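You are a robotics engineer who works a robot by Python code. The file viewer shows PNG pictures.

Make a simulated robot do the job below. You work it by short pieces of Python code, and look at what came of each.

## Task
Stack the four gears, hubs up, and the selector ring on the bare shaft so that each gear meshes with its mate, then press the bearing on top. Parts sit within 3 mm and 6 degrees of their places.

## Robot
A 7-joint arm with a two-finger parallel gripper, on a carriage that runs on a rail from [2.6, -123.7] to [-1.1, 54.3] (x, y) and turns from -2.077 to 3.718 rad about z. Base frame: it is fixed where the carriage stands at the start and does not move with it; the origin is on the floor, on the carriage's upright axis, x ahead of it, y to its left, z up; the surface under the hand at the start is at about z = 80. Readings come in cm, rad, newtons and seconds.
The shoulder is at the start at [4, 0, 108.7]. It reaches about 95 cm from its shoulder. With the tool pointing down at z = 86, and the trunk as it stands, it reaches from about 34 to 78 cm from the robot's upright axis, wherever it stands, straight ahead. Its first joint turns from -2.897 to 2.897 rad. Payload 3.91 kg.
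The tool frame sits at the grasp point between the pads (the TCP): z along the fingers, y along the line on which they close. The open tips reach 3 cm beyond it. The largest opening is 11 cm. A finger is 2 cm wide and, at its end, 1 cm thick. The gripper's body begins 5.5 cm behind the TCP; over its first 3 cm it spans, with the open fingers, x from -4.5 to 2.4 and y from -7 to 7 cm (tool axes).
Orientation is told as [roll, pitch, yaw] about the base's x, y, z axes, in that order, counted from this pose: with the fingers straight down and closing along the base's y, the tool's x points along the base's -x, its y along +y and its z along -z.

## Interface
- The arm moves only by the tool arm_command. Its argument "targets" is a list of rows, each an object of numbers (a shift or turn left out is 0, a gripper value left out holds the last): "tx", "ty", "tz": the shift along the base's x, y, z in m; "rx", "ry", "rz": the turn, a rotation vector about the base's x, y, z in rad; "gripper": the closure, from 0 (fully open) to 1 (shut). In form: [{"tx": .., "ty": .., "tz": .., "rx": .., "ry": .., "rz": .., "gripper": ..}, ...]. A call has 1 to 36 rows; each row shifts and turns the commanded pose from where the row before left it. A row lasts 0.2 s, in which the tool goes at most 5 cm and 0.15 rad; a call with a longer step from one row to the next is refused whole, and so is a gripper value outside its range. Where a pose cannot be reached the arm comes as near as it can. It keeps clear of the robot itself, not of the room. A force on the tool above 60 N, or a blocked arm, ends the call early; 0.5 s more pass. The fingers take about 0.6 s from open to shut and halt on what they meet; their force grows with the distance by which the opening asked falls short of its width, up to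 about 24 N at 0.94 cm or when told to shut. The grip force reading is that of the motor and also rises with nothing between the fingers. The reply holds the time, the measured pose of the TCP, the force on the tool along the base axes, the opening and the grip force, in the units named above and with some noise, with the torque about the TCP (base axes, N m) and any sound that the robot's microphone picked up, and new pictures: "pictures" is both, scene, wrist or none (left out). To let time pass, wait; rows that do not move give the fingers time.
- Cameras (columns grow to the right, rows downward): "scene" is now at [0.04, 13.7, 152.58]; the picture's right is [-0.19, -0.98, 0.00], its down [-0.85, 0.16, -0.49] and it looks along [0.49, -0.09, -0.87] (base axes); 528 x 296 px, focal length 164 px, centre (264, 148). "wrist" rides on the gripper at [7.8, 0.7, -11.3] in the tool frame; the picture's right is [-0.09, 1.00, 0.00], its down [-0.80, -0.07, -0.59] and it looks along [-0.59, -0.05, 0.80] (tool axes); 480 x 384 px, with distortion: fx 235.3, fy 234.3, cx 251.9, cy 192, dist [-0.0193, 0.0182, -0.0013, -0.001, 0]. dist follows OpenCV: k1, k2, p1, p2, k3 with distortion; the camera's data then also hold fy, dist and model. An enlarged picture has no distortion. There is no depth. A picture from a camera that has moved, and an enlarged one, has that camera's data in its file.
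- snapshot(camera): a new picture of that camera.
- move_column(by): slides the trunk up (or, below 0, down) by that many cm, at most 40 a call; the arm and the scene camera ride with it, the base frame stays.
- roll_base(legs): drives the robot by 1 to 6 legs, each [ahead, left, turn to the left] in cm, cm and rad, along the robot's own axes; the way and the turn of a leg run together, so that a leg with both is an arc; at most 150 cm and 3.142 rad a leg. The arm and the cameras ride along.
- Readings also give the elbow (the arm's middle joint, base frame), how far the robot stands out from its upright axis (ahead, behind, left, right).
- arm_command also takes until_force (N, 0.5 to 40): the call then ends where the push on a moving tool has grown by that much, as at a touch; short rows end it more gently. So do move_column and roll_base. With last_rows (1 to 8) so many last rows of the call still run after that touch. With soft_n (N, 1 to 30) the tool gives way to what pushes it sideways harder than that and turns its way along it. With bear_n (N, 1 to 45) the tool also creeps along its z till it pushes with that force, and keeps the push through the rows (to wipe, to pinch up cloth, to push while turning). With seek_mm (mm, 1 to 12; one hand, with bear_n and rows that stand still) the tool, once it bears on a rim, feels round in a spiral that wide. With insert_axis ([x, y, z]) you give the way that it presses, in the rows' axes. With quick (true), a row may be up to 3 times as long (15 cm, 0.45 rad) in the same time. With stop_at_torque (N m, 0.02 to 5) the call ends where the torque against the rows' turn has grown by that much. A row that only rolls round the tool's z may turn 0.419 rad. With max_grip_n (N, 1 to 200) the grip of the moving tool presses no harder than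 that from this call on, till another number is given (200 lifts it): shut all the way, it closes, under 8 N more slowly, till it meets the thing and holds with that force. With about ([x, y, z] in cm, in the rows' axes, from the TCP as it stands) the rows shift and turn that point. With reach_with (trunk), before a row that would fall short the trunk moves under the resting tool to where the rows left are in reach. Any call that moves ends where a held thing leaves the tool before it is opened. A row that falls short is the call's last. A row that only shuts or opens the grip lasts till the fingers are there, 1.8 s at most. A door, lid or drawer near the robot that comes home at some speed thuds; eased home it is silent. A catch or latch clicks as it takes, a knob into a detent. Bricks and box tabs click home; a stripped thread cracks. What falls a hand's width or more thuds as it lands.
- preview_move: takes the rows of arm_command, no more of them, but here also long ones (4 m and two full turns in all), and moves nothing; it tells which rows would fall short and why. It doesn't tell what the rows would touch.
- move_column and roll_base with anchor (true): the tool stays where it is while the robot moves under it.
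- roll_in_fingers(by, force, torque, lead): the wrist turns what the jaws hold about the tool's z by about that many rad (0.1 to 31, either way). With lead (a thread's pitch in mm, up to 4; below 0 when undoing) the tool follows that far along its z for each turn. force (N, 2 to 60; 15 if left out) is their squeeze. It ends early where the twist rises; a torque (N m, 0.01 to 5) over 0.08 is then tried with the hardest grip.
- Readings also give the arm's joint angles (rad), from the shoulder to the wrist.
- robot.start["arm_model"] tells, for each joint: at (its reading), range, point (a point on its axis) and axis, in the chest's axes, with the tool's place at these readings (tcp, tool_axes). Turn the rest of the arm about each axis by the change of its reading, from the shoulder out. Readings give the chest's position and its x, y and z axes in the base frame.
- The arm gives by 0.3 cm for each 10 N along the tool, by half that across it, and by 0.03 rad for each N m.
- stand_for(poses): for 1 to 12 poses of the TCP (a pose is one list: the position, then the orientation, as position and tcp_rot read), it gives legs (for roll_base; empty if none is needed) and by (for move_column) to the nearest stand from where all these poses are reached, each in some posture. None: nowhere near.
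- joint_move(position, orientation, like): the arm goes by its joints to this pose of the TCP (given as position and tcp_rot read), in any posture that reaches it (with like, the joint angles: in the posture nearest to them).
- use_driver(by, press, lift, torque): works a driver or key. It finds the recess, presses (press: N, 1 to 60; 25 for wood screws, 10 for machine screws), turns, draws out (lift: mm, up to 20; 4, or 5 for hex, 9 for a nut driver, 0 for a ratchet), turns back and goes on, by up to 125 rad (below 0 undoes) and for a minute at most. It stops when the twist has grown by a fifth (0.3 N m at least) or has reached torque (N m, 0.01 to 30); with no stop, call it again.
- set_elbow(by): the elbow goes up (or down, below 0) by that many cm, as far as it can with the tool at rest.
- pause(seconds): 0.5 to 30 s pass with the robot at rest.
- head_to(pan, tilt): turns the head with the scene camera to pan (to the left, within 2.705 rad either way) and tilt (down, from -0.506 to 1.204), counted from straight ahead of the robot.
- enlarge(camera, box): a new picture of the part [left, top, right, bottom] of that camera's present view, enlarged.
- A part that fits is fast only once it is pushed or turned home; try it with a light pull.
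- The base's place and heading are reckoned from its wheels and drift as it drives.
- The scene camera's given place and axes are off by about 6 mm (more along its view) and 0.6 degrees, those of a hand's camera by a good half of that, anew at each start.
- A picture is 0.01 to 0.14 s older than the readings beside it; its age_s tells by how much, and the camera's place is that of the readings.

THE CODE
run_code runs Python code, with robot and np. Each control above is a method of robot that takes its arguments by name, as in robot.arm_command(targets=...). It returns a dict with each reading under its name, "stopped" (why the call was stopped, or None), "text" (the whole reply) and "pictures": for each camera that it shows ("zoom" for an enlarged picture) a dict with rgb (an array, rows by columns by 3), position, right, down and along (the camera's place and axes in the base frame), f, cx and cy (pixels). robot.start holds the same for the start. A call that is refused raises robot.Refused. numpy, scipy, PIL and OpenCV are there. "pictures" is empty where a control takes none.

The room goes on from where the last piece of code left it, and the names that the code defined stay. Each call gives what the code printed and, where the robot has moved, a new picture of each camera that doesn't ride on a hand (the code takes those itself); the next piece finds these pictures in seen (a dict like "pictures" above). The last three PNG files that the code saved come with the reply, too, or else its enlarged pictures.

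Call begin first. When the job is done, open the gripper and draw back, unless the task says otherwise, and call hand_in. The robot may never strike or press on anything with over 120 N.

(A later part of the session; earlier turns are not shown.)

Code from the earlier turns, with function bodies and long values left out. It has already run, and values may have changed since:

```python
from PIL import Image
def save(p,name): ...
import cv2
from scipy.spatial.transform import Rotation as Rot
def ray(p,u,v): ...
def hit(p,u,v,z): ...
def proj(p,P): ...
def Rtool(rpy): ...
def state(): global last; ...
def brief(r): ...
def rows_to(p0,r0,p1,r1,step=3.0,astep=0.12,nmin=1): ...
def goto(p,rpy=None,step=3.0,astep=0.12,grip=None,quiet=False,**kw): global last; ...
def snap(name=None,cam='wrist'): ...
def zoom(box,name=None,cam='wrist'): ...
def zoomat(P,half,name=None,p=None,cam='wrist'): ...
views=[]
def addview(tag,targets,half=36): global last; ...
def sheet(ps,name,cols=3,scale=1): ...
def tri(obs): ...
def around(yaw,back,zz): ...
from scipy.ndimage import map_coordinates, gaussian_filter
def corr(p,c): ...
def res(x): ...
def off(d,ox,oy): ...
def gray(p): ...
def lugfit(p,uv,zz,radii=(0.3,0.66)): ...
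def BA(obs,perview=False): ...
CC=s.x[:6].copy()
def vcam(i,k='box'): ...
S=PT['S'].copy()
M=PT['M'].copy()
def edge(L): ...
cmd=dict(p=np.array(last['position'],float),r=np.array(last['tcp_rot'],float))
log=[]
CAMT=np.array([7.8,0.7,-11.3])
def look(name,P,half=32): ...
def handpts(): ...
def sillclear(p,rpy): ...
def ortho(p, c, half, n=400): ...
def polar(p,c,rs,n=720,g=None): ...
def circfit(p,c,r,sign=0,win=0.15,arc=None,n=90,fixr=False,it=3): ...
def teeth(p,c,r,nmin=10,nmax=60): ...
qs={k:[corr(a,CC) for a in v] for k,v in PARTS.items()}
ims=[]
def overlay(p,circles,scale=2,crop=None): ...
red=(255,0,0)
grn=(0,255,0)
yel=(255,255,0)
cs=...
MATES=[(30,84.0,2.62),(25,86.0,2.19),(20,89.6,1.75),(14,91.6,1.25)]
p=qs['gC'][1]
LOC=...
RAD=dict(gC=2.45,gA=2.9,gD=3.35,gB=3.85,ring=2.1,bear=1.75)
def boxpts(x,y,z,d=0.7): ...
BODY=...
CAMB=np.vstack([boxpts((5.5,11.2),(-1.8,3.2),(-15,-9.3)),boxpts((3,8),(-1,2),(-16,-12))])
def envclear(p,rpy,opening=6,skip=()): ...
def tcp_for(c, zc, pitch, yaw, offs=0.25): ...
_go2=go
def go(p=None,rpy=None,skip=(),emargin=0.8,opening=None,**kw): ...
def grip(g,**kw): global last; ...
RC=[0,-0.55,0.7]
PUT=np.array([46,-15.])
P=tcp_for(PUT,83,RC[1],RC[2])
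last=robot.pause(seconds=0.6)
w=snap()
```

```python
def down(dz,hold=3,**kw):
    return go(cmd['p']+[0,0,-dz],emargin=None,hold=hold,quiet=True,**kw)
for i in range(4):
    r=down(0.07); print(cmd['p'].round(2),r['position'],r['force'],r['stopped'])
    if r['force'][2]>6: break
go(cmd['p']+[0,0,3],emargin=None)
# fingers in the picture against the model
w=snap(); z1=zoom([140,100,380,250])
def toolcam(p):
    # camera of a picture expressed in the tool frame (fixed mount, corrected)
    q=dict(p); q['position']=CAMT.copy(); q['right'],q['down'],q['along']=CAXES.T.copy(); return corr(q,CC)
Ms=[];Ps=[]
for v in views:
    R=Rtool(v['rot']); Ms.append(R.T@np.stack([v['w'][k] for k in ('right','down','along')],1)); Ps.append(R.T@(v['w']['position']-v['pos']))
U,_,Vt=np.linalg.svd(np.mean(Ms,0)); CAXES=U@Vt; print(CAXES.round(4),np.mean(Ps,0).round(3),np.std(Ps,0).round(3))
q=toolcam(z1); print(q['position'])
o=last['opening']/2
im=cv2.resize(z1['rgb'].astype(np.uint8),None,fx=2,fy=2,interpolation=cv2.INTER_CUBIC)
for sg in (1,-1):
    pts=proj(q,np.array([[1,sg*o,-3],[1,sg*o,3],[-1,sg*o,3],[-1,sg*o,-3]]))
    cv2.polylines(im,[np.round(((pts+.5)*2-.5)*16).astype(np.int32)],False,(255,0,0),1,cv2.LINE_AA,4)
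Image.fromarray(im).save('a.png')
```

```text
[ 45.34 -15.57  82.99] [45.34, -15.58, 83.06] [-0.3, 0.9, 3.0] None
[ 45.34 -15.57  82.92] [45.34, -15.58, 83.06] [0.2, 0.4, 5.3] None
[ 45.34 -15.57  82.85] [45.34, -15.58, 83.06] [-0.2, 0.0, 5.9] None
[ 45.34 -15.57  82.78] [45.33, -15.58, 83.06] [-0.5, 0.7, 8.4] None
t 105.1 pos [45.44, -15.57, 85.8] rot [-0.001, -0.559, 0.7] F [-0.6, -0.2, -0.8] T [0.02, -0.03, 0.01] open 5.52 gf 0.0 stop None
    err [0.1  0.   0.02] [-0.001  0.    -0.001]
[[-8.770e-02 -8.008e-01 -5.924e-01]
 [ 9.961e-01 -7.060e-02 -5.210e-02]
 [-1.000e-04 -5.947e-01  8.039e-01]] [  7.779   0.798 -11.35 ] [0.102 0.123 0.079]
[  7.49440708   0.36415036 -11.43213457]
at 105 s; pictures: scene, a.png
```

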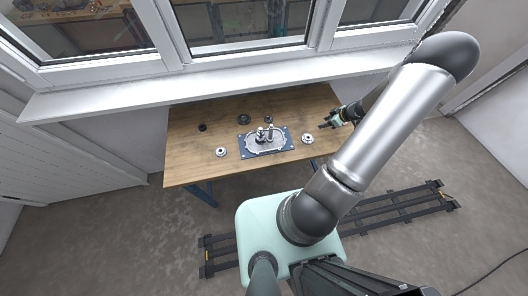

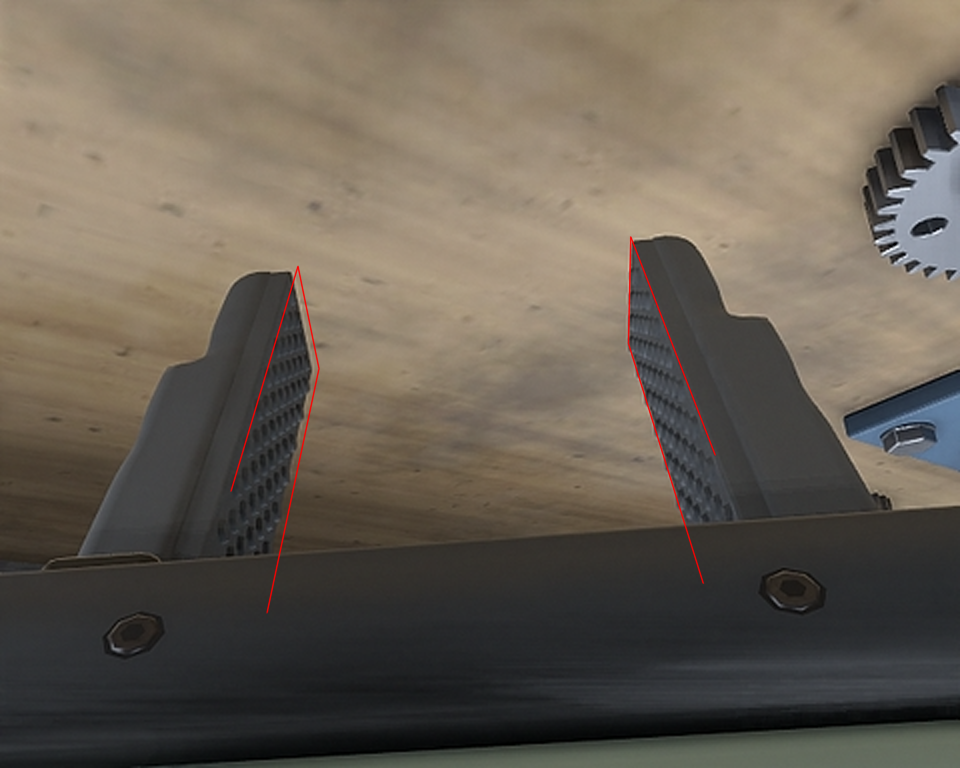

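```python
CAMT=np.array([7.78,0.75,-11.33])
P=tcp_for(LOC['gC'],81.25,RC[1],RC[2])
go([50,-8,89],RC,quiet=True)
go([P[0]-0.5,3,87.5],RC,quiet=True)
go(P+[0,0,2.5],RC,skip=('gC',))
def hubfit(c,zz,r=1.69,half=40,name=None,arc=None):
    w=snap(); zp=corr(zoomat([c[0],c[1],zz],half,None,corr(w,CC)),CC)
    c1,r1,e1=circfit(zp,[c[0],c[1],zz],r,win=0.3,arc=arc); c2,r2,e2=circfit(zp,c1,1.04,win=0.12)
    print('hub',c1.round(2),round(r1,3),round(e1,3),'bore',c2.round(2),round(r2,3),round(e2,3))
    if name: Image.fromarray(overlay(zp,[(c1,r1,red),(c2,r2,grn)])).save(name)
    return zp,c1,c2
zp,c1,c2=hubfit(LOC['gC'],82.0,name='a.png')
```

```text
Traceback (most recent call last):
  File "code28", line 5, in <module>
    go([P[0]-0.5,3,87.5],RC,quiet=True)
    ~~^^^^^^^^^^^^^^^^^^^^^^^^^^^^^^^^^
  File "code26", line 11, in go
    return _go2(p1,r1,**kw)
  File "code21", line 26, in go
    assert c>margin,'sill clearance %.1f'%c
           ^^^^^^^^
AssertionError: sill clearance -0.1
at 106 s; pictures: scene
```

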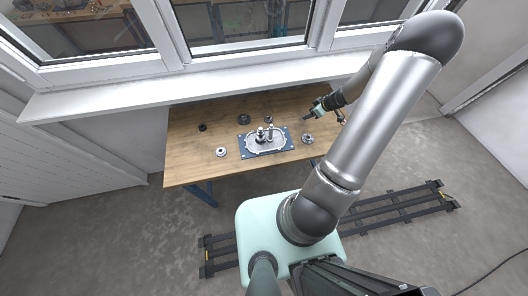

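```python
print([envclear(P+[0,0,h],RC,5.5,('gC',)) for h in (1.2,1.5)])
go([54,-2,85.6],RC,quiet=True)
go([P[0],5,85.6],RC,quiet=True)
go(P+[0,0,1.3],RC,skip=('gC',),step=1.5)
def hubfit(c,zz,r=1.69,half=40,name=None,arc=None):
    w=snap(); zp=corr(zoomat([c[0],c[1],zz],half,None,corr(w,CC)),CC)
    c1,r1,e1=circfit(zp,[c[0],c[1],zz],r,win=0.3,arc=arc); c2,r2,e2=circfit(zp,c1,1.04,win=0.12)
    print('hub',c1.round(2),round(r1,3),round(e1,3),'bore',c2.round(2),round(r2,3),round(e2,3))
    if name: Image.fromarray(overlay(zp,[(c1,r1,red),(c2,r2,grn)])).save(name)
    return zp,c1,c2
zp,c1,c2=hubfit(LOC['gC'],82.0,name='a.png',half=56)
```

```text
[{'body': ('shaft', 2.8), 'cam': ('case', 4.9), 'fing': ('table', 2.5), 'sill': 1.8}, {'body': ('shaft', 2.8), 'cam': ('case', 5.2), 'fing': ('table', 2.8), 'sill': 1.5}]
t 110.1 pos [55.79, 11.57, 85.66] rot [0.002, -0.548, 0.699] F [0.2, -0.6, 0.0] T [0.0, -0.01, 0.03] open 5.52 gf 0.2 stop None
    err [0.06 0.09 0.03] [0.    0.003 0.   ]
hub [56.41 12.02 82.  ] 1.624 0.048 bore [56.45 12.1  82.  ] 1.074 0.027
at 110 s; pictures: scene, a.png
```

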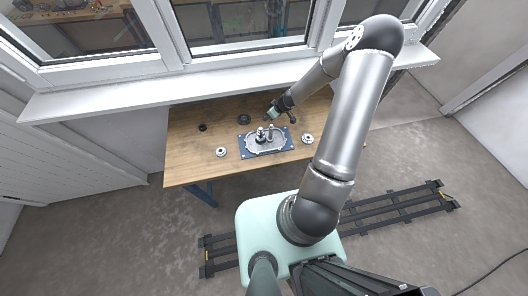

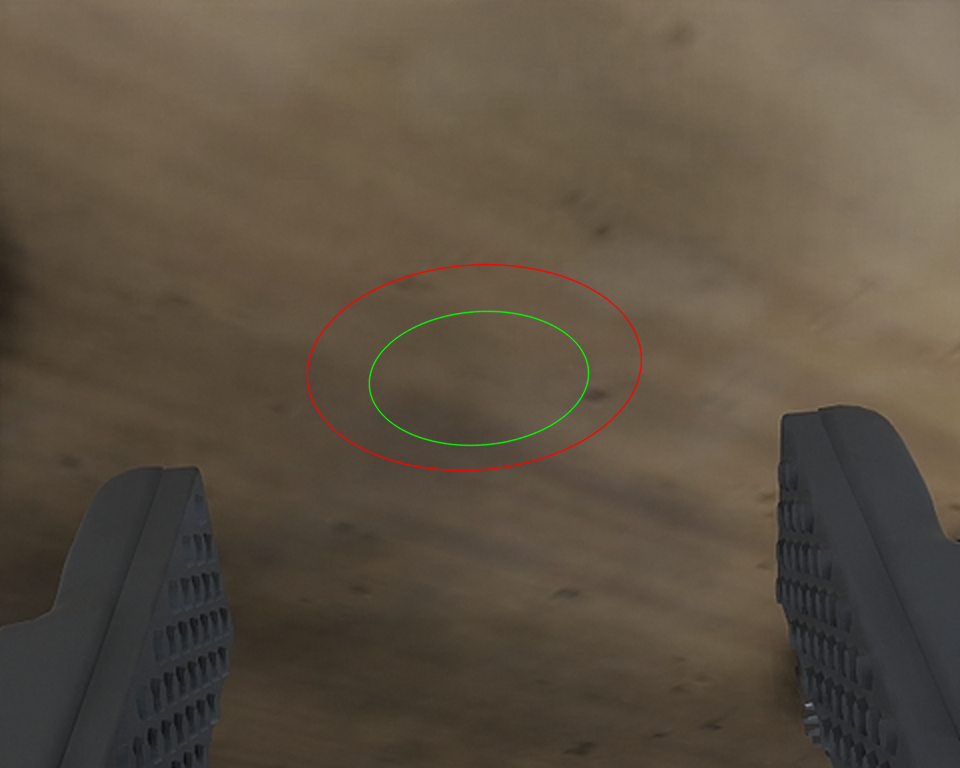

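```python
w=snap(); Image.fromarray(cv2.resize(w['rgb'].astype(np.uint8),None,fx=2,fy=2,interpolation=cv2.INTER_CUBIC)).save('a.png')
zs=zoom([215,100,320,165],'b.png','scene')
print(w['position'],last['text'])
print({k:v for k,v in zp.items() if k!='rgb'})
```

```text
[45.8   4.17 91.26] t: 110.1
position: [55.79, 11.57, 85.66]
tcp_rot: [0.002, -0.548, 0.699]
force: [0.2, -0.6, 0.0]
ft_torque: [0.0, -0.01, 0.03]
opening: 5.52
grip_force: 0.2
joint angles: [0.581, 0.773, 0.476, 2.049, 1.126, 0.134, -2.082]
elbow: [29.18, -1.76, 133.36]
joints allow a turn about the tool's z of: [5.236, -3.316]
trunk travel left (down, up): [-53.2, 5.8]
robot x, y, heading: [-0.39, 12.79, 0.004]
stands out: [60.2, 20.9, 62.6, 157.8]
chest position: [-0.29, 12.92, 108.61]
chest axes: [[1.0, 0.0, 0.0001], [0.0, 1.0, 0.0], [-0.0001, 0.0, 1.0]]
head pan, tilt: [-0.19, 1.054]
stops so far: 1
{'position': array([46.16334306,  4.03589452, 91.53136525]), 'right': array([-0.57840488,  0.81416973,  0.05074876]), 'down': array([0.33780008, 0.18242552, 0.92336994]), 'along': array([ 0.74252199,  0.55122461, -0.38054241]), 'f': 801.3, 'cx': 232.3, 'cy': 387.3, 'age_s': 0.019}
at 110 s; pictures: a.png, b.png
```

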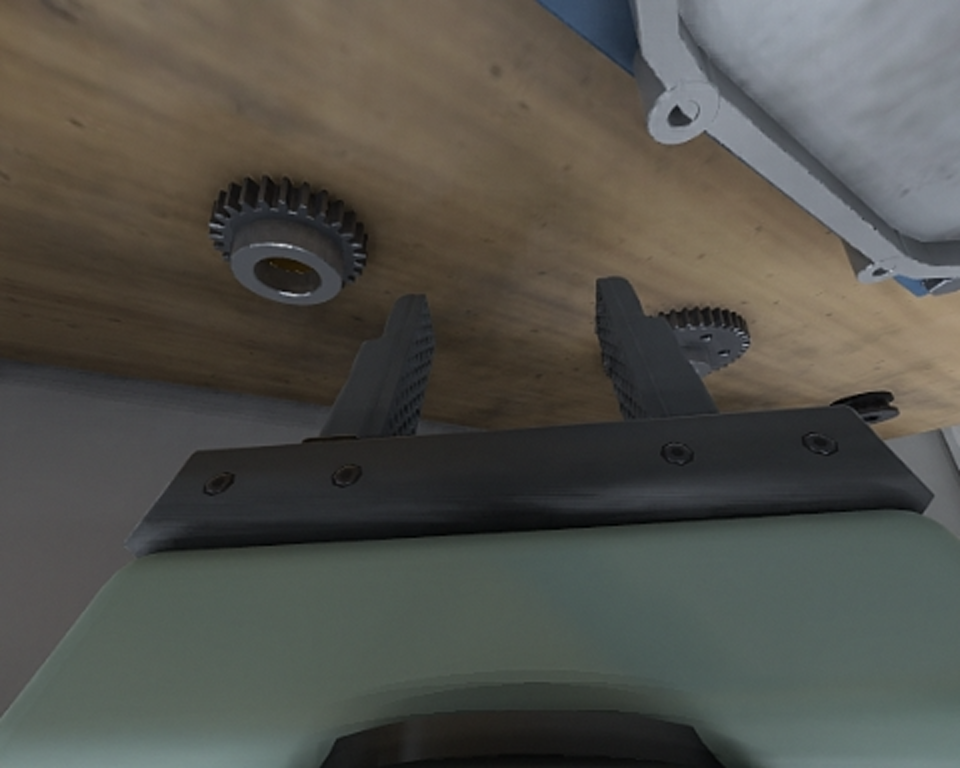

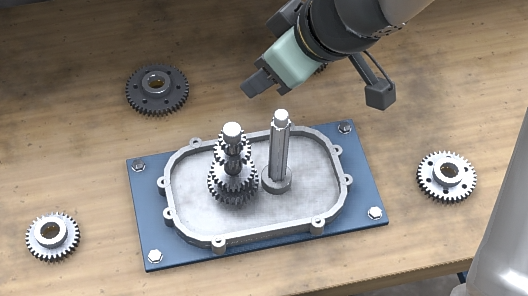

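```python
wc=corr(w,CC)
g=hit(wc,143,137,82.0); print('gC now',g.round(2))
zp,c1,c2=hubfit(g,82.0,name='a.png',half=48)
for n,uv in dict(gB=(156,81),gA=(52,231),gD=(449,170)).items(): print(n,hit(zs,*uv,82).round(1))
print([np.round(l,3) for l in log[-4:]])
```

```text
gC now [60.46  6.04 82.  ]
hub [60.58  6.12 82.  ] 1.688 0.014 bore [60.56  6.12 82.  ] 1.02 0.005
gB [60.2 26.4 82. ]
gA [41.7 40.1 82. ]
gD [41.1 -4.4 82. ]
[array([-0.03 ,  0.09 ,  0.06 , -0.002,  0.004, -0.002]), array([ 0.04 , -0.05 , -0.08 ,  0.   ,  0.003, -0.001]), array([ 0.103, -0.04 ,  0.02 ,  0.   ,  0.001, -0.003]), array([0.063, 0.092, 0.03 , 0.   , 0.003, 0.   ])]
at 110 s; pictures: a.png
```

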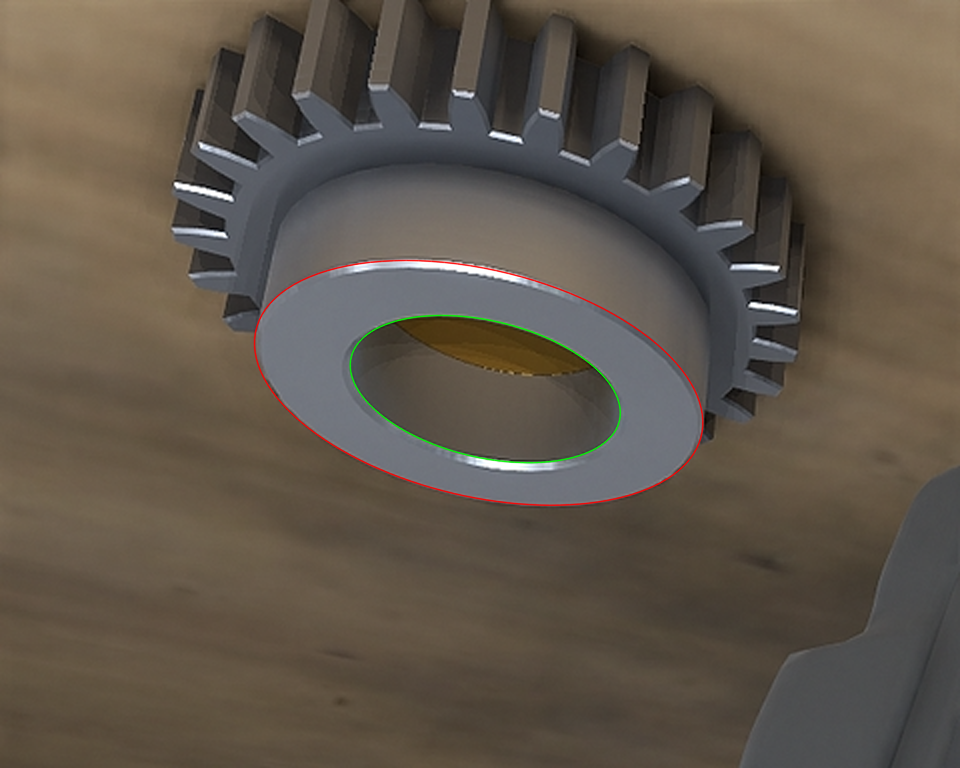

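```python
LOC['gC']=np.array([60.57,6.12])
for pt,yw in [(-0.6,0),(-0.65,0),(-0.7,0),(-0.65,0.3),(-0.7,0.3),(-0.75,0.3),(-0.75,0.5),(-0.8,0.5)]:
    P=tcp_for(LOC['gC'],81.25,pt,yw); print(pt,yw,P.round(1),envclear(P,[0,pt,yw],5.5,('gC',)),envclear(P+[0,0,1.2],[0,pt,yw],5.5,('gC',))['sill'])
```

```text
-0.6 0 [59.5  6.1 84.3] {'body': ('shaft', 5.9), 'cam': ('case', 2.7), 'fing': ('table', 1.2), 'sill': 2.2} 1.5
-0.65 0 [59.3  6.1 84.2] {'body': ('shaft', 5.3), 'cam': ('case', 2.0), 'fing': ('table', 1.2), 'sill': 2.9} 2.2
-0.7 0 [59.2  6.1 84.2] {'body': ('shaft', 4.8), 'cam': ('case', 1.2), 'fing': ('table', 1.2), 'sill': 3.7} 3.0
-0.65 0.3 [59.4  5.7 84.2] {'body': ('case', 4.9), 'cam': ('case', 2.5), 'fing': ('table', 1.2), 'sill': 2.8} 2.1
-0.7 0.3 [59.2  5.7 84.2] {'body': ('case', 4.5), 'cam': ('case', 2.0), 'fing': ('table', 1.2), 'sill': 3.5} 2.4
-0.75 0.3 [59.1  5.7 84.1] {'body': ('case', 4.0), 'cam': ('case', 1.7), 'fing': ('table', 1.2), 'sill': 4.1} 2.9
-0.75 0.5 [59.2  5.4 84.1] {'body': ('case', 3.8), 'cam': ('plate', 2.3), 'fing': ('table', 1.2), 'sill': 3.6} 2.7
-0.8 0.5 [59.1  5.3 84.1] {'body': ('case', 3.4), 'cam': ('plate', 1.8), 'fing': ('table', 1.2), 'sill': 4.2} 3.0
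at 110 s; pictures: none, as the robot has not moved
```

```python
def creep(p,rpy=None,d=1.0,a=0.05,show=True,**kw):
    p0=cmd['p'].copy(); Ra=Rot.from_euler('xyz',cmd['r']); p=np.array(p,float)
    rpy=cmd['r'].copy() if rpy is None else np.array(rpy,float)
    rv=(Rot.from_euler('xyz',rpy)*Ra.inv()).as_rotvec()
    n=int(max(1,np.ceil(np.linalg.norm(p-p0)/d),np.ceil(np.linalg.norm(rv)/a)))
    for i in range(1,n+1):
        r=go(p0+(p-p0)*i/n,(Rot.from_rotvec(rv*i/n)*Ra).as_euler('xyz'),quiet=True,nmin=2,**kw)
        if show: print(r['t'],r['position'],r['joint angles'],r['force'],np.round(log[-1][:3],2))
        if r['stopped']: print(r['stopped']); break
    return r
creep([55,9.5,86.2],d=1.2)
creep([53.5,1,86.8],d=1.5)
RC=[0,-0.68,0.35]
creep([53.5,1,86.8],RC)
```

```text
110.8 [55.28, 10.46, 85.94] [0.6, 0.763, 0.468, 2.056, 1.112, 0.154, -2.084] [-0.2, -0.1, 0.3] [-0.08 -0.03  0.02]
111.6 [54.97, 9.47, 86.24] [0.611, 0.749, 0.452, 2.061, 1.098, 0.178, -2.08] [-0.1, 0.0, 0.1] [-0.03 -0.03  0.04]
112.5 [54.73, 8.23, 86.37] [0.606, 0.737, 0.41, 2.059, 1.119, 0.216, -2.112] [0.1, 0.3, 0.0] [-0.02  0.15  0.07]
113.1 [54.39, 6.73, 86.5] [0.62, 0.73, 0.387, 2.056, 1.094, 0.246, -2.108] [-0.3, -0.3, -0.4] [-0.11  0.06  0.1 ]
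114.0 [54.16, 5.44, 86.44] [0.635, 0.726, 0.368, 2.049, 1.07, 0.272, -2.107] [-0.2, -0.1, 0.3] [-0.09  0.19 -0.06]
114.8 [53.9, 3.98, 86.68] [0.651, 0.723, 0.349, 2.042, 1.047, 0.3, -2.107] [-0.1, 0.2, -0.4] [-0.1   0.15  0.08]
115.6 [53.64, 2.4, 86.63] [0.665, 0.721, 0.328, 2.032, 1.023, 0.33, -2.103] [-0.4, 0.4, -0.2] [-0.11 -0.02 -0.07]
116.4 [53.64, 1.05, 86.76] [0.677, 0.723, 0.307, 2.016, 0.998, 0.358, -2.098] [-0.5, 0.0, 0.4] [ 0.14  0.05 -0.04]
117.1 [53.47, 1.0, 86.75] [0.723, 0.726, 0.361, 2.039, 1.059, 0.307, -2.14] [0.6, -0.2, 0.3] [-0.03  0.   -0.05]
117.9 [53.46, 1.07, 86.87] [0.77, 0.737, 0.415, 2.056, 1.117, 0.265, -2.178] [0.5, 0.0, 0.1] [-0.04  0.07  0.07]
118.6 [53.47, 1.05, 86.84] [0.836, 0.756, 0.496, 2.073, 1.187, 0.202, -2.239] [0.9, -0.2, 1.1] [-0.03  0.05  0.04]
119.7 [53.59, 1.03, 86.78] [0.916, 0.787, 0.597, 2.091, 1.262, 0.115, -2.304] [0.5, -0.5, -0.3] [ 0.09  0.03 -0.02]
120.5 [53.49, 1.07, 86.77] [1.045, 0.859, 0.756, 2.108, 1.311, -0.003, -2.384] [0.1, -0.6, -1.0] [-0.01  0.07 -0.03]
121.3 [53.49, 1.12, 86.72] [1.189, 0.984, 0.948, 2.129, 1.253, -0.19, -2.384] [0.3, -0.2, 0.5] [-0.01  0.12 -0.08]
121.9 [53.43, 1.01, 86.79] [1.248, 1.059, 1.03, 2.149, 1.134, -0.291, -2.288] [-0.1, 0.2, 0.4] [-0.07  0.01 -0.01]
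122.8 [53.48, 1.05, 86.79] [1.278, 1.108, 1.073, 2.161, 1.068, -0.353, -2.215] [0.9, 0.4, 0.3] [-0.02  0.05 -0.01]
at 123 s; pictures: scene
```

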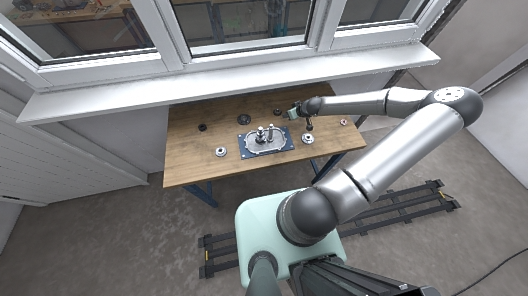

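```python
print(last['elbow'])
zp,c1,c2=hubfit(LOC['gC'],82.0,half=40)
P=tcp_for(LOC['gC'],81.25,RC[1],RC[2])
creep([56,4.4,85.8],d=1.5,skip=('gC',))
creep(P+[0,0,1.3],d=1.2,skip=('gC',))
zp,c1,c2=hubfit(LOC['gC'],82.0,name='a.png',half=56)
```

```text
[17.1, -19.82, 123.89]
hub [60.53  6.1  82.  ] 1.706 0.018 bore [60.51  6.08 82.  ] 1.015 0.01
123.5 [54.3, 2.27, 86.47] [1.246, 1.127, 1.08, 2.147, 1.051, -0.38, -2.187] [0.1, 0.4, 0.7] [-0.03  0.14  0.  ]
124.2 [55.27, 3.35, 86.17] [1.21, 1.148, 1.084, 2.131, 1.033, -0.405, -2.161] [0.2, -0.8, 0.2] [0.1  0.08 0.04]
125.1 [56.07, 4.46, 85.77] [1.183, 1.183, 1.1, 2.117, 1.021, -0.445, -2.152] [-0.9, 0.0, -0.6] [ 0.07  0.06 -0.03]
125.9 [57.01, 4.92, 85.73] [1.15, 1.182, 1.089, 2.089, 1.037, -0.44, -2.152] [0.0, 0.2, 0.0] [-0.09  0.1   0.03]
126.6 [58.17, 5.47, 85.47] [1.117, 1.182, 1.079, 2.056, 1.052, -0.433, -2.154] [0.8, 0.2, -0.1] [-0.03  0.23 -0.14]
127.4 [59.21, 5.72, 85.38] [1.091, 1.199, 1.079, 2.023, 1.072, -0.44, -2.175] [-0.1, 0.3, -0.7] [-0.08  0.07 -0.13]
hub [60.42  6.11 82.  ] 1.684 0.016 bore [60.39  6.1  82.  ] 1.014 0.005
at 127 s; pictures: scene, a.png
```

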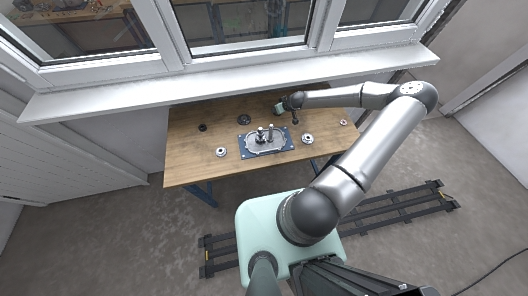

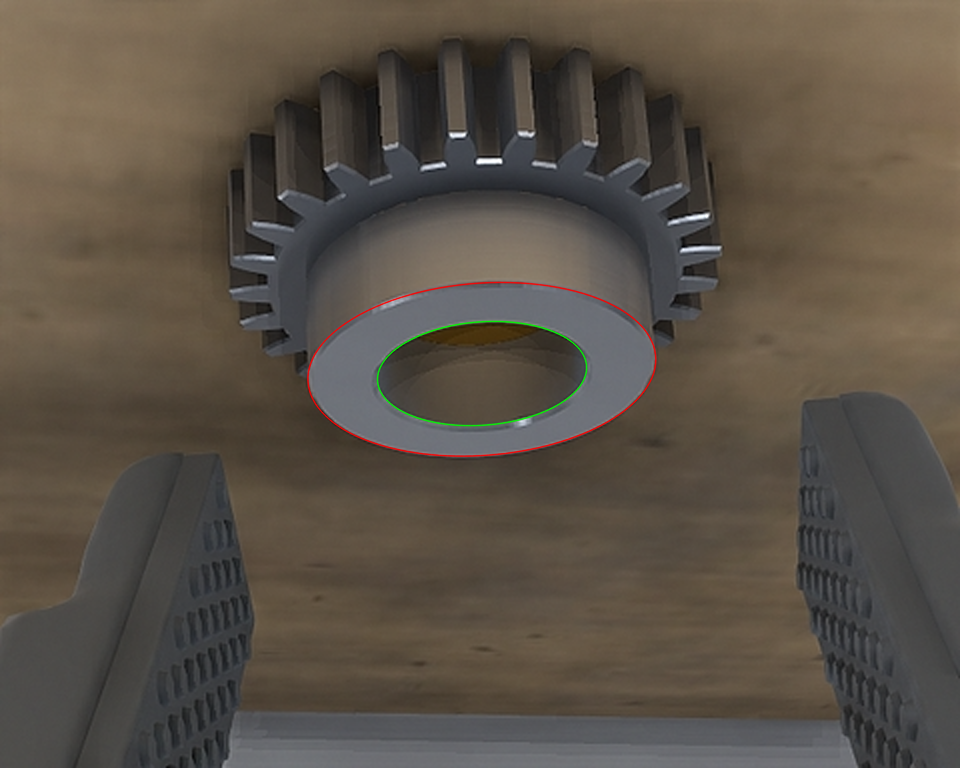

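```python
def camcmd(p,pos=None,rpy=None):
    pos=cmd['p'] if pos is None else pos; R=Rtool(cmd['r'] if rpy is None else rpy)
    q=dict(p); q['position']=pos+R@CAMT; q['right'],q['down'],q['along']=(R@CAXES).T.copy(); return corr(q,CC)
zq=camcmd(zp); print(circfit(zq,c1,1.69,win=0.3))
g=np.array([60.5,6.1])
P=tcp_for(g,81.15,RC[1],RC[2],0.15)
go(P,step=0.4,skip=('gC',),until_force=4)
grip(1.0)
last=robot.pause(seconds=0.5); brief(last)
go(cmd['p']+[-0.3,0,1.0],step=0.4,skip=('gC',))
z1=zoom([170,90,330,218],'a.png')
```

```text
(array([60.684111 ,  5.9171756, 82.       ]), np.float64(1.6946221364956693), 0.01400225159934565)
t 128.5 pos [59.36, 5.83, 84.18] rot [0.005, -0.674, 0.345] F [-0.7, 1.0, -0.2] T [-0.03, -0.02, -0.03] open 5.52 gf 0.0 stop None
    err [0.04 0.16 0.07] [ 0.002  0.007 -0.002]
t 129.5 pos [59.39, 5.78, 84.18] rot [0.007, -0.673, 0.345] F [0.5, -0.1, 0.0] T [0.03, -0.05, -0.01] open 3.25 gf 23.6 stop None
t 130.0 pos [59.39, 5.78, 84.18] rot [0.007, -0.673, 0.345] F [0.7, 0.0, 0.1] T [0.01, 0.0, -0.01] open 3.25 gf 24.0 stop None
t 131.1 pos [59.0, 5.58, 84.97] rot [0.006, -0.674, 0.343] F [-0.1, -0.5, -1.6] T [0.0, 0.01, 0.03] open 3.25 gf 23.9 stop None
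    err [-0.02 -0.09 -0.14] [ 0.002  0.007 -0.003]
at 131 s; pictures: scene, a.png
```

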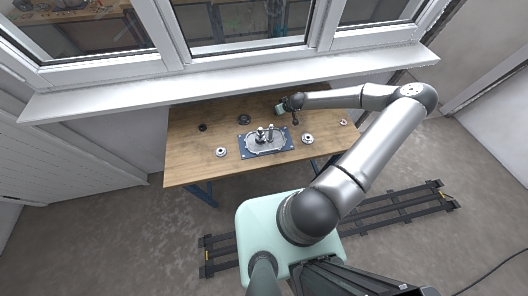

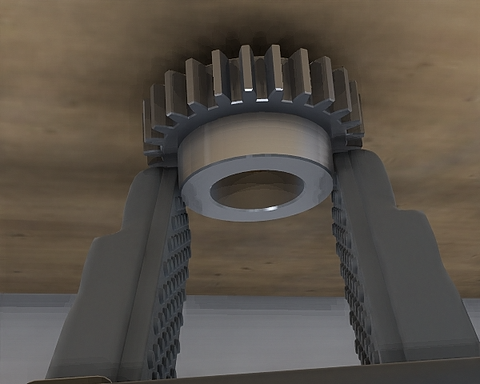

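```python
del LOC['gC']
zpick=84.18-0.0
Ppick=P.copy()
go([55,1,86.0],step=1.0,quiet=True)
PUT=np.array([47,-13.])
Pp=Ppick+np.r_[PUT-g,0]
go(Pp+[0,0,1.5],step=1.2); print(last['joint angles'],last['elbow'])
go(Pp+[0,0,0.3],step=0.4,quiet=True)
go(Pp+[0,0,-0.3],step=0.1,until_force=4)
grip(0.5)
go(cmd['p']+[-1,-0.3,3],step=1.0)
LOC['gC']=PUT.copy()
zp,c1,c2=hubfit(LOC['gC'],82.0,name='a.png',half=56)
```

```text
t 136.3 pos [45.92, -13.28, 85.58] rot [0.008, -0.674, 0.345] F [-0.4, -0.4, -1.0] T [0.0, -0.01, -0.02] open 3.25 gf 24.4 stop None
    err [ 0.1   0.15 -0.03] [0.004 0.008 0.   ]
[1.33, 0.857, 0.642, 2.093, 1.091, 0.194, -2.34] [13.18, -16.46, 131.23]
t 138.9 pos [45.98, -13.39, 84.17] rot [0.008, -0.674, 0.345] F [-0.1, -0.5, -0.2] T [-0.02, 0.0, 0.03] open 3.25 gf 23.9 stop stopped in row 5: the force on the tool changed by as much as was asked; the commanded pose now lies on the row's line, as far along as the tool got
    err [0. 0. 0.] [0. 0. 0.]
t 139.4 pos [45.98, -13.38, 84.16] rot [0.008, -0.674, 0.345] F [-0.2, -0.2, 0.5] T [0.02, -0.06, -0.04] open 5.48 gf 0.0 stop None
t 140.6 pos [44.96, -13.61, 87.12] rot [0.005, -0.674, 0.346] F [0.1, 0.3, 0.5] T [-0.01, 0.02, 0.01] open 5.48 gf 0.1 stop None
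    err [-0.02  0.08 -0.05] [-0.002 -0.001 -0.001]
hub [ 47.07 -12.94  82.  ] 1.653 0.008 bore [ 47.   -12.97  82.  ] 1.018 0.005
at 141 s; pictures: scene, a.png
```

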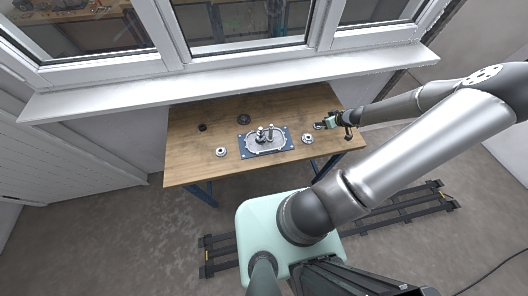

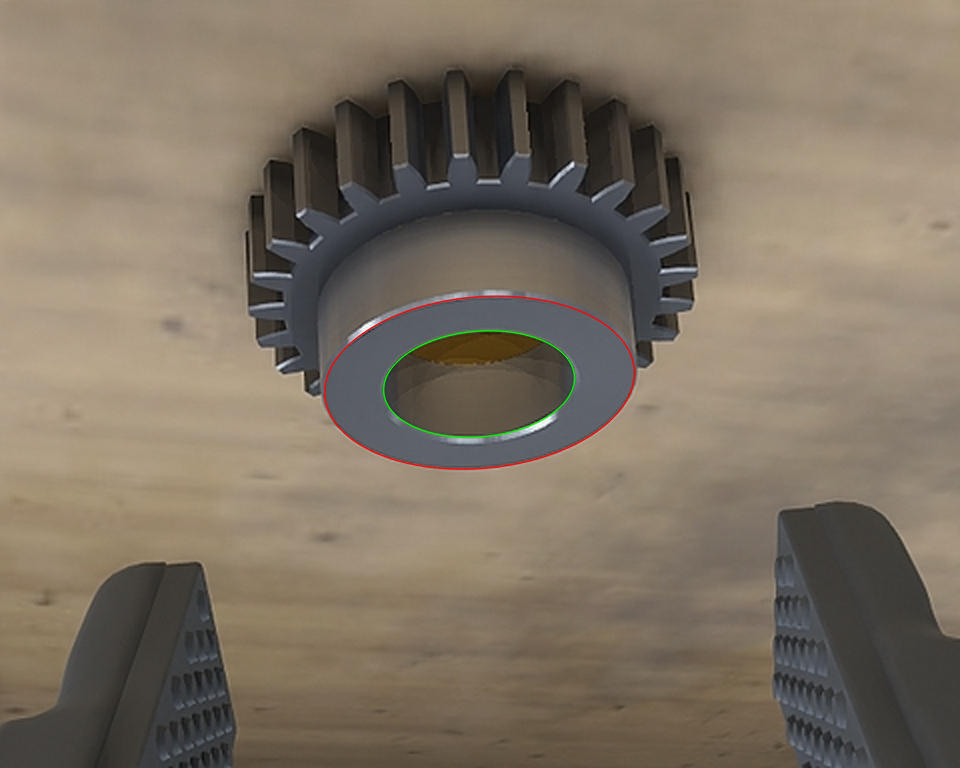

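```python
LOC['gC']=np.array([47.02,-12.95])
go([45,-13,94],RC,quiet=True)
go([45,-13,94],[0,0,0],quiet=True); print(last['joint angles'])
YS=np.arctan2(M[1]-S[1],M[0]-S[0])-np.pi; print(YS)
go([45,-13,94],[0,0,YS],quiet=True)
RS=[0,0.55,YS]
P=tcp_for(LOC['gC'],81.1,RS[1],RS[2],0.2)
go(P+[0,0,4],RS); print(last['joint angles'],last['elbow'])
rows=rows_to(cmd['p'],cmd['r'],[47,-13,101],RS,5)+rows_to([47,-13,101],RS,[42.8,13.3,101],RS,5)+rows_to([42.8,13.3,101],RS,[42.8,13.3,87],RS,3)
print(robot.preview_move(targets=rows)['text'])
zp,c1,c2=hubfit(LOC['gC'],82.0,name='a.png',half=48)
```

```text
[0.33, 0.548, -0.288, 1.908, 0.22, 0.712, -0.744]
-1.5502558234603439
t 147.9 pos [47.0, -13.93, 88.16] rot [-0.004, 0.553, -1.544] F [-0.6, -0.3, 0.7] T [-0.04, 0.0, 0.0] open 5.48 gf 0.2 stop None
    err [-0.04 -0.06 -0.02] [0.003 0.003 0.008]
[0.428, 0.909, -0.415, 1.571, 0.737, 1.271, 0.351] [32.2, -1.66, 129.28]
every row is in reach
hub [ 47.11 -12.75  82.  ] 1.68 0.01 bore [ 47.12 -12.73  82.  ] 1.086 0.0
at 148 s; pictures: scene, a.png
```

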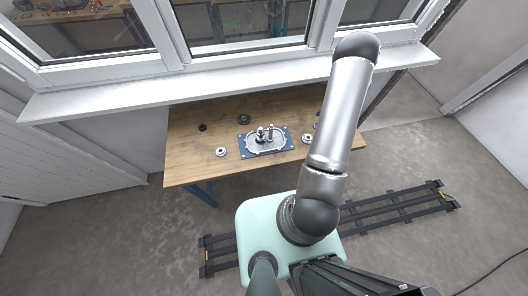

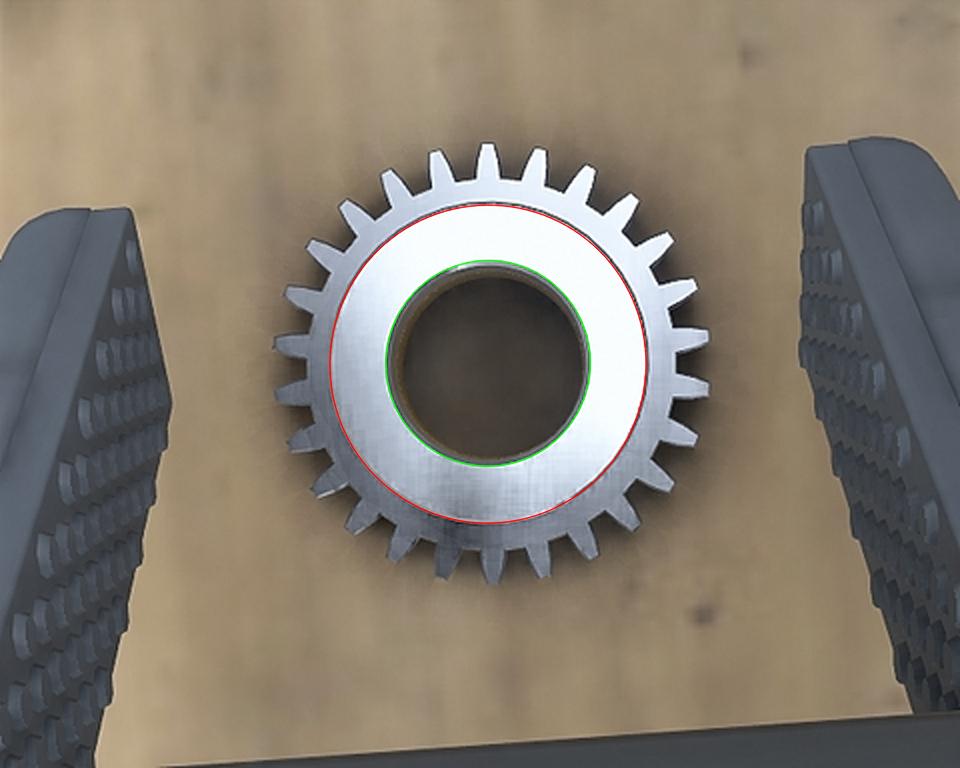

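```python
MOD=0.175
def gearpts(c,n,ph):
    rp=n*MOD/2; ro=rp+0.165; rr=rp-0.215; P=[]
    for k in range(n):
        a=ph+2*np.pi*k/n
        for r,wd in ((rr,-0.14),(rp,-0.11),(ro,-0.05),(ro,0.05),(rp,0.11),(rr,0.14)):
            P.append([c[0]+r*np.cos(a+wd/r),c[1]+r*np.sin(a+wd/r),c[2]])
    return np.array(P+P[:1])
def drawpoly(im,p,P,col,scale=2):
    q=(proj(p,P)+0.5)*scale-0.5
    cv2.polylines(im,[np.round(q*16).astype(np.int32)],False,col,1,cv2.LINE_AA,4)
def phase(p,c,n,arc=None,dr=0.03):
    # angle of a tooth, from the flank edges near the pitch circle
    rp=n*MOD/2; I=polar(p,c,rp+dr+np.array([-0.04,-0.02,0,0.02,0.04]),1440,gaussian_filter(gray(p),0.6)).mean(0)
    th=np.arange(1440)*2*np.pi/1440; G=np.abs(np.gradient(I))**0.7
    m=np.ones(1440) if arc is None else sum((np.cos(th-a)>np.cos(b))*1.0 for a,b in arc)
    phs=np.linspace(0,2*np.pi/n,120,endpoint=False); sc=[]
    for ph in phs:
        d=((th-ph+np.pi/n)%(2*np.pi/n)-np.pi/n)*rp
        sc.append((G*m*np.exp(-((np.abs(d)-0.1)/0.025)**2)).sum())
    sc=np.array(sc); return phs[sc.argmax()],sc.max()/sc.mean()
def wrap(a,per): return (a+per/2)%per-per/2
zq=camcmd(zp); c,r_,e_=circfit(zq,c2,1.08,win=0.2); print(c,r_,e_)
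ph,q_=phase(zq,[c[0],c[1],80.95],26); print(np.degrees(ph),q_)
im=overlay(zq,[(c,r_,grn)]); drawpoly(im,zq,gearpts([c[0],c[1],80.95],26,ph),red); Image.fromarray(im).save('a.png')
AM=YS+np.pi
dy=wrap(ph-(AM+np.pi/26),2*np.pi/26); print('turn',np.degrees(dy))
RP=[0,0.55,YS+dy]
P=tcp_for(c,81.1,RP[1],RP[2],0.2)
go(P+[0,0,1.3],RP,skip=('gC',),step=1)
zp=zoomat([c[0],c[1],82],56); zq=camcmd(zp); c,r_,e_=circfit(zq,c,1.08,win=0.2); print(c,r_,e_)
ph,q_=phase(zq,[c[0],c[1],80.95],26); print(np.degrees(wrap(ph-(AM+np.pi/26)-dy,2*np.pi/26)),q_)
```

```text
[ 47.00184764 -12.99483429  82.        ] 1.0791534271913923 0.002373409874043997
4.269230769230769 2.9878364062603993
turn 3.0923466190865048
t 148.9 pos [47.05, -14.0, 85.52] rot [-0.004, 0.552, -1.497] F [-0.1, 0.5, 0.6] T [0.02, -0.01, -0.03] open 5.48 gf 0.0 stop None
    err [-0.02 -0.09  0.04] [0.002 0.004 0.001]
[ 46.99098609 -13.01133188  82.        ] 1.0779879920810358 0.002844778502259837
0.34615384615384315 2.950070620400013
at 149 s; pictures: scene, a.png
```

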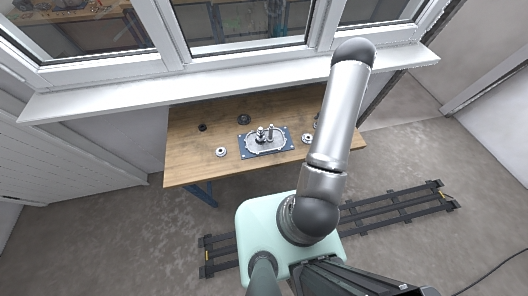

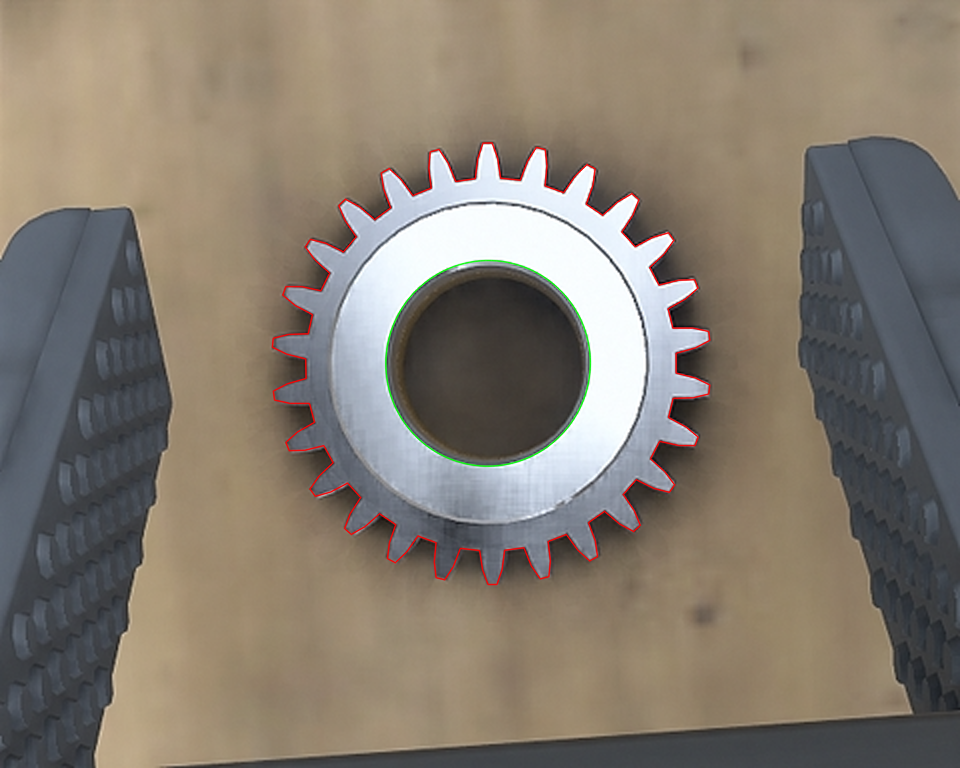

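```python
P=tcp_for(c,81.08,RP[1],RP[2],0.2)
go(P,RP,skip=('gC',),step=0.4,until_force=4)
BOXH=[200,95,310,183]
zb=zoom(BOXH); print(circfit(camcmd(zb),c,1.08,win=0.15))
grip(1.0); last=robot.pause(seconds=0.5); brief(last)
P0=cmd['p'].copy()
zb1=zoom(BOXH); q=camcmd(zb1); c,r_,e_=circfit(q,c,1.08,win=0.15); print(c,r_,e_)
del LOC['gC']
go(cmd['p']+[0,0,3],step=0.7)
zb2=zoom(BOXH); q=camcmd(zb2,P0); c,r_,e_=circfit(q,c,1.08,win=0.15); print(c,r_,e_)
ph,q_=phase(q,[c[0],c[1],80.95],26); print(np.degrees(wrap(ph-(AM+np.pi/26)-dy,2*np.pi/26)),q_)
im=overlay(q,[(c,r_,grn),([c[0],c[1],80.05],1.03,yel)]); drawpoly(im,q,gearpts([c[0],c[1],80.95],26,ph),red); Image.fromarray(im).save('a.png')
HELD=dict(c=Rtool(RP).T@(np.array([c[0],c[1],80.0])-P0),ph=ph-RP[2],n=26); print(HELD)
```

```text
t 150.0 pos [47.2, -13.98, 84.11] rot [-0.004, 0.552, -1.497] F [-0.3, 0.0, 0.6] T [-0.03, 0.0, -0.01] open 5.48 gf 0.2 stop None
    err [ 0.14 -0.06 -0.05] [0.002 0.004 0.001]
(array([ 46.95204946, -13.10659749,  82.        ]), np.float64(1.079981677225837), 0.002379152553227293)
t 150.6 pos [47.2, -13.98, 84.12] rot [-0.004, 0.552, -1.497] F [-0.6, 0.1, 0.6] T [-0.02, -0.03, -0.01] open 3.35 gf 24.3 stop None
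t 151.1 pos [47.2, -13.98, 84.12] rot [-0.004, 0.552, -1.497] F [-0.5, -0.6, -0.1] T [0.0, 0.01, -0.02] open 3.35 gf 24.2 stop None
[ 46.99861839 -13.10188531  82.        ] 1.0794240321064363 0.0018439317286930157
t 152.6 pos [47.02, -13.81, 87.22] rot [-0.004, 0.552, -1.497] F [0.3, 1.0, -0.7] T [-0.03, -0.03, -0.02] open 3.35 gf 23.4 stop None
    err [-0.04  0.11  0.06] [0.002 0.004 0.001]
[ 46.99798985 -13.10126631  82.        ] 1.0793780024049542 0.001544571579914944
0.4615384615384504 1.9892842432082494
{'c': array([-1.47090036e+00,  2.89326990e-04,  3.97811426e+00]), 'ph': np.float64(1.5788516925733318), 'n': 26}
at 153 s; pictures: scene, a.png
```

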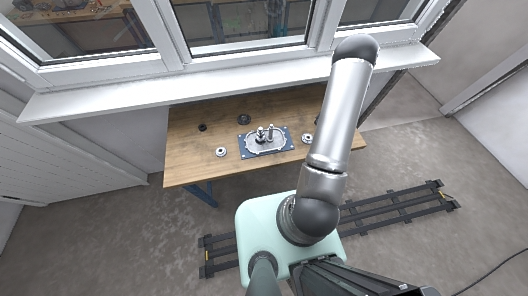

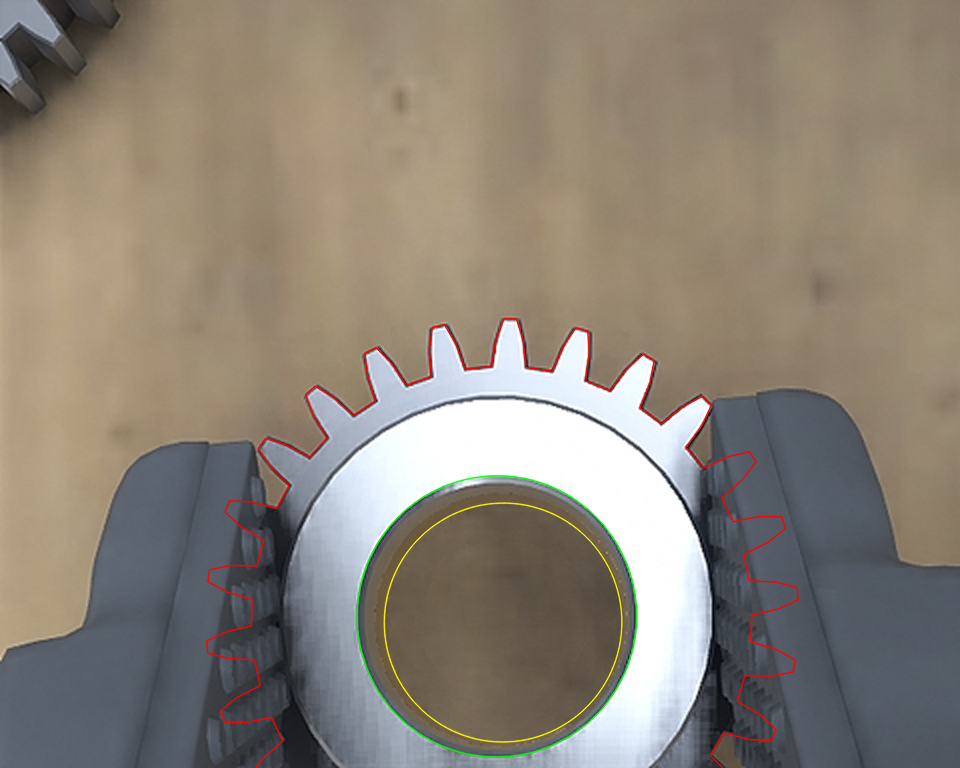

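```python
BOXH=[190,105,315,205]
def at(B,rpy): return np.array(B,float)-Rtool(rpy)@HELD['c']
yaw1=RS[2]-np.radians(0.4)
RS1=[0,0.55,yaw1]
go(at([47,-12,97],RS1),RS1,step=2,quiet=True)
go(at([S[0],S[1],97],RS1),RS1,step=2.5,quiet=True)
go(at([S[0],S[1],94.8],RS1),RS1,step=1); print(last['joint angles'])
zb=zoom(BOXH); q=camcmd(zb)
B=cmd['p']+Rtool(cmd['r'])@HELD['c']
c,r_,e_=circfit(q,B+[0,0,2],1.08,win=0.1); print('bore',c,r_,e_)
cs,r2,e2=circfit(q,S,0.62,win=0.25); print('shaft',cs,r2,e2)
Image.fromarray(overlay(q,[(c,r_,grn),(cs,r2,red)])).save('a.png')
zw=zoom([150,20,350,180],'b.png')
```

```text
t 158.2 pos [42.77, 13.58, 98.89] rot [0.003, 0.549, -1.555] F [0.3, -0.2, -1.6] T [0.02, 0.06, -0.01] open 3.35 gf 24.2 stop None
    err [-0.05  0.11 -0.07] [-0.001 -0.003  0.001]
[-0.056, 0.354, -0.351, 2.175, 0.798, 0.991, 0.696]
bore [42.80759061 14.29459302 96.8       ] 1.0788566500571166 0.00017092644219185438
shaft [42.89981905 14.12341203 93.91916907] 0.6533410631167147 0.032668793688419795
at 158 s; pictures: scene, a.png, b.png
```

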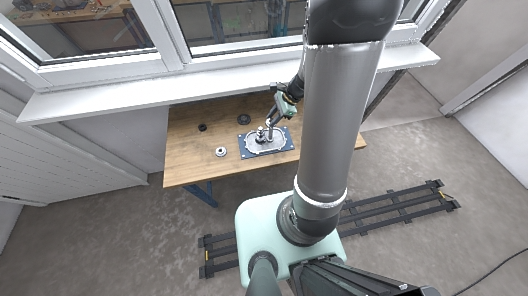

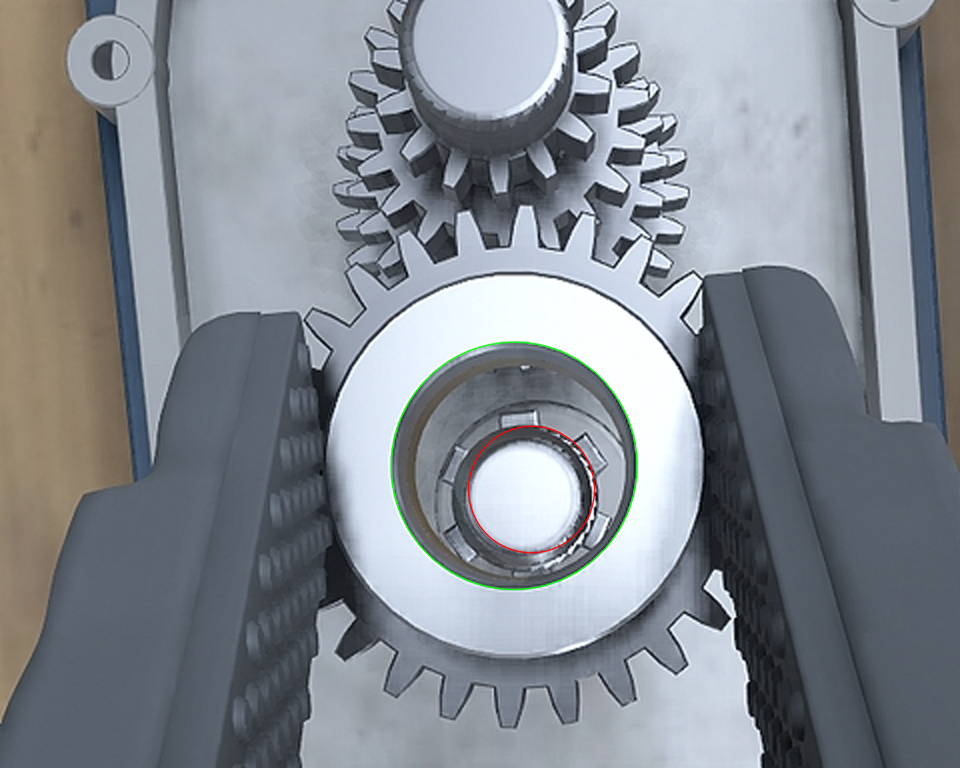

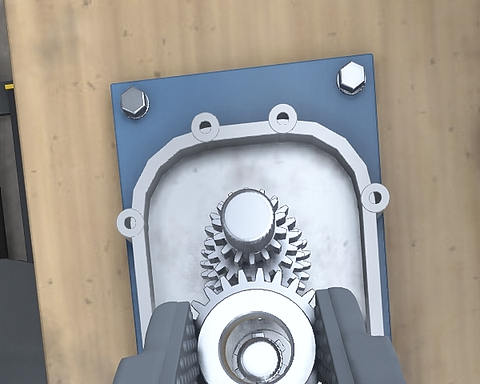

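```python
print(hit(q,524/2,497/2,93.85))
cs,r2,e2=circfit(q,hit(q,524/2,497/2,93.8),0.75,sign=1,win=0.08); print('shaft',cs,r2,e2)
SB=np.array(cs[:2])
go(at([SB[0],SB[1],93.3],RS1),RS1,step=0.3,until_force=4)
zb=zoom([215,133,295,197]); q=camcmd(zb)
B=cmd['p']+Rtool(cmd['r'])@HELD['c']
c,r_,e_=circfit(q,B+[0,0,2],1.08,win=0.1); print('bore',c,r_,e_)
cs,r2,e2=circfit(q,[SB[0],SB[1],93.8],0.75,sign=1,win=0.1); print('shaft',cs,r2,e2)
Image.fromarray(overlay(q,[(c,r_,grn),(cs,r2,red),([c[0],c[1],92.5],1.0,yel)])).save('a.png')
```

```text
[42.82615757 14.04343622 93.85      ]
shaft [42.78705952 14.04880716 93.8       ] 0.7360400749229664 0.005320018742842159
t 159.8 pos [42.77, 13.28, 97.47] rot [0.005, 0.548, -1.554] F [-0.1, 0.0, -1.7] T [0.03, -0.03, 0.03] open 3.35 gf 24.5 stop None
    err [-0.03  0.06  0.01] [-0.002 -0.004  0.001]
bore [42.79057    14.04577784 95.3       ] 1.0801950912483747 0.00012148157097890966
shaft [42.76851369 14.05473338 93.8       ] 0.7633326838652235 0.004558517484990421
at 160 s; pictures: scene, a.png
```

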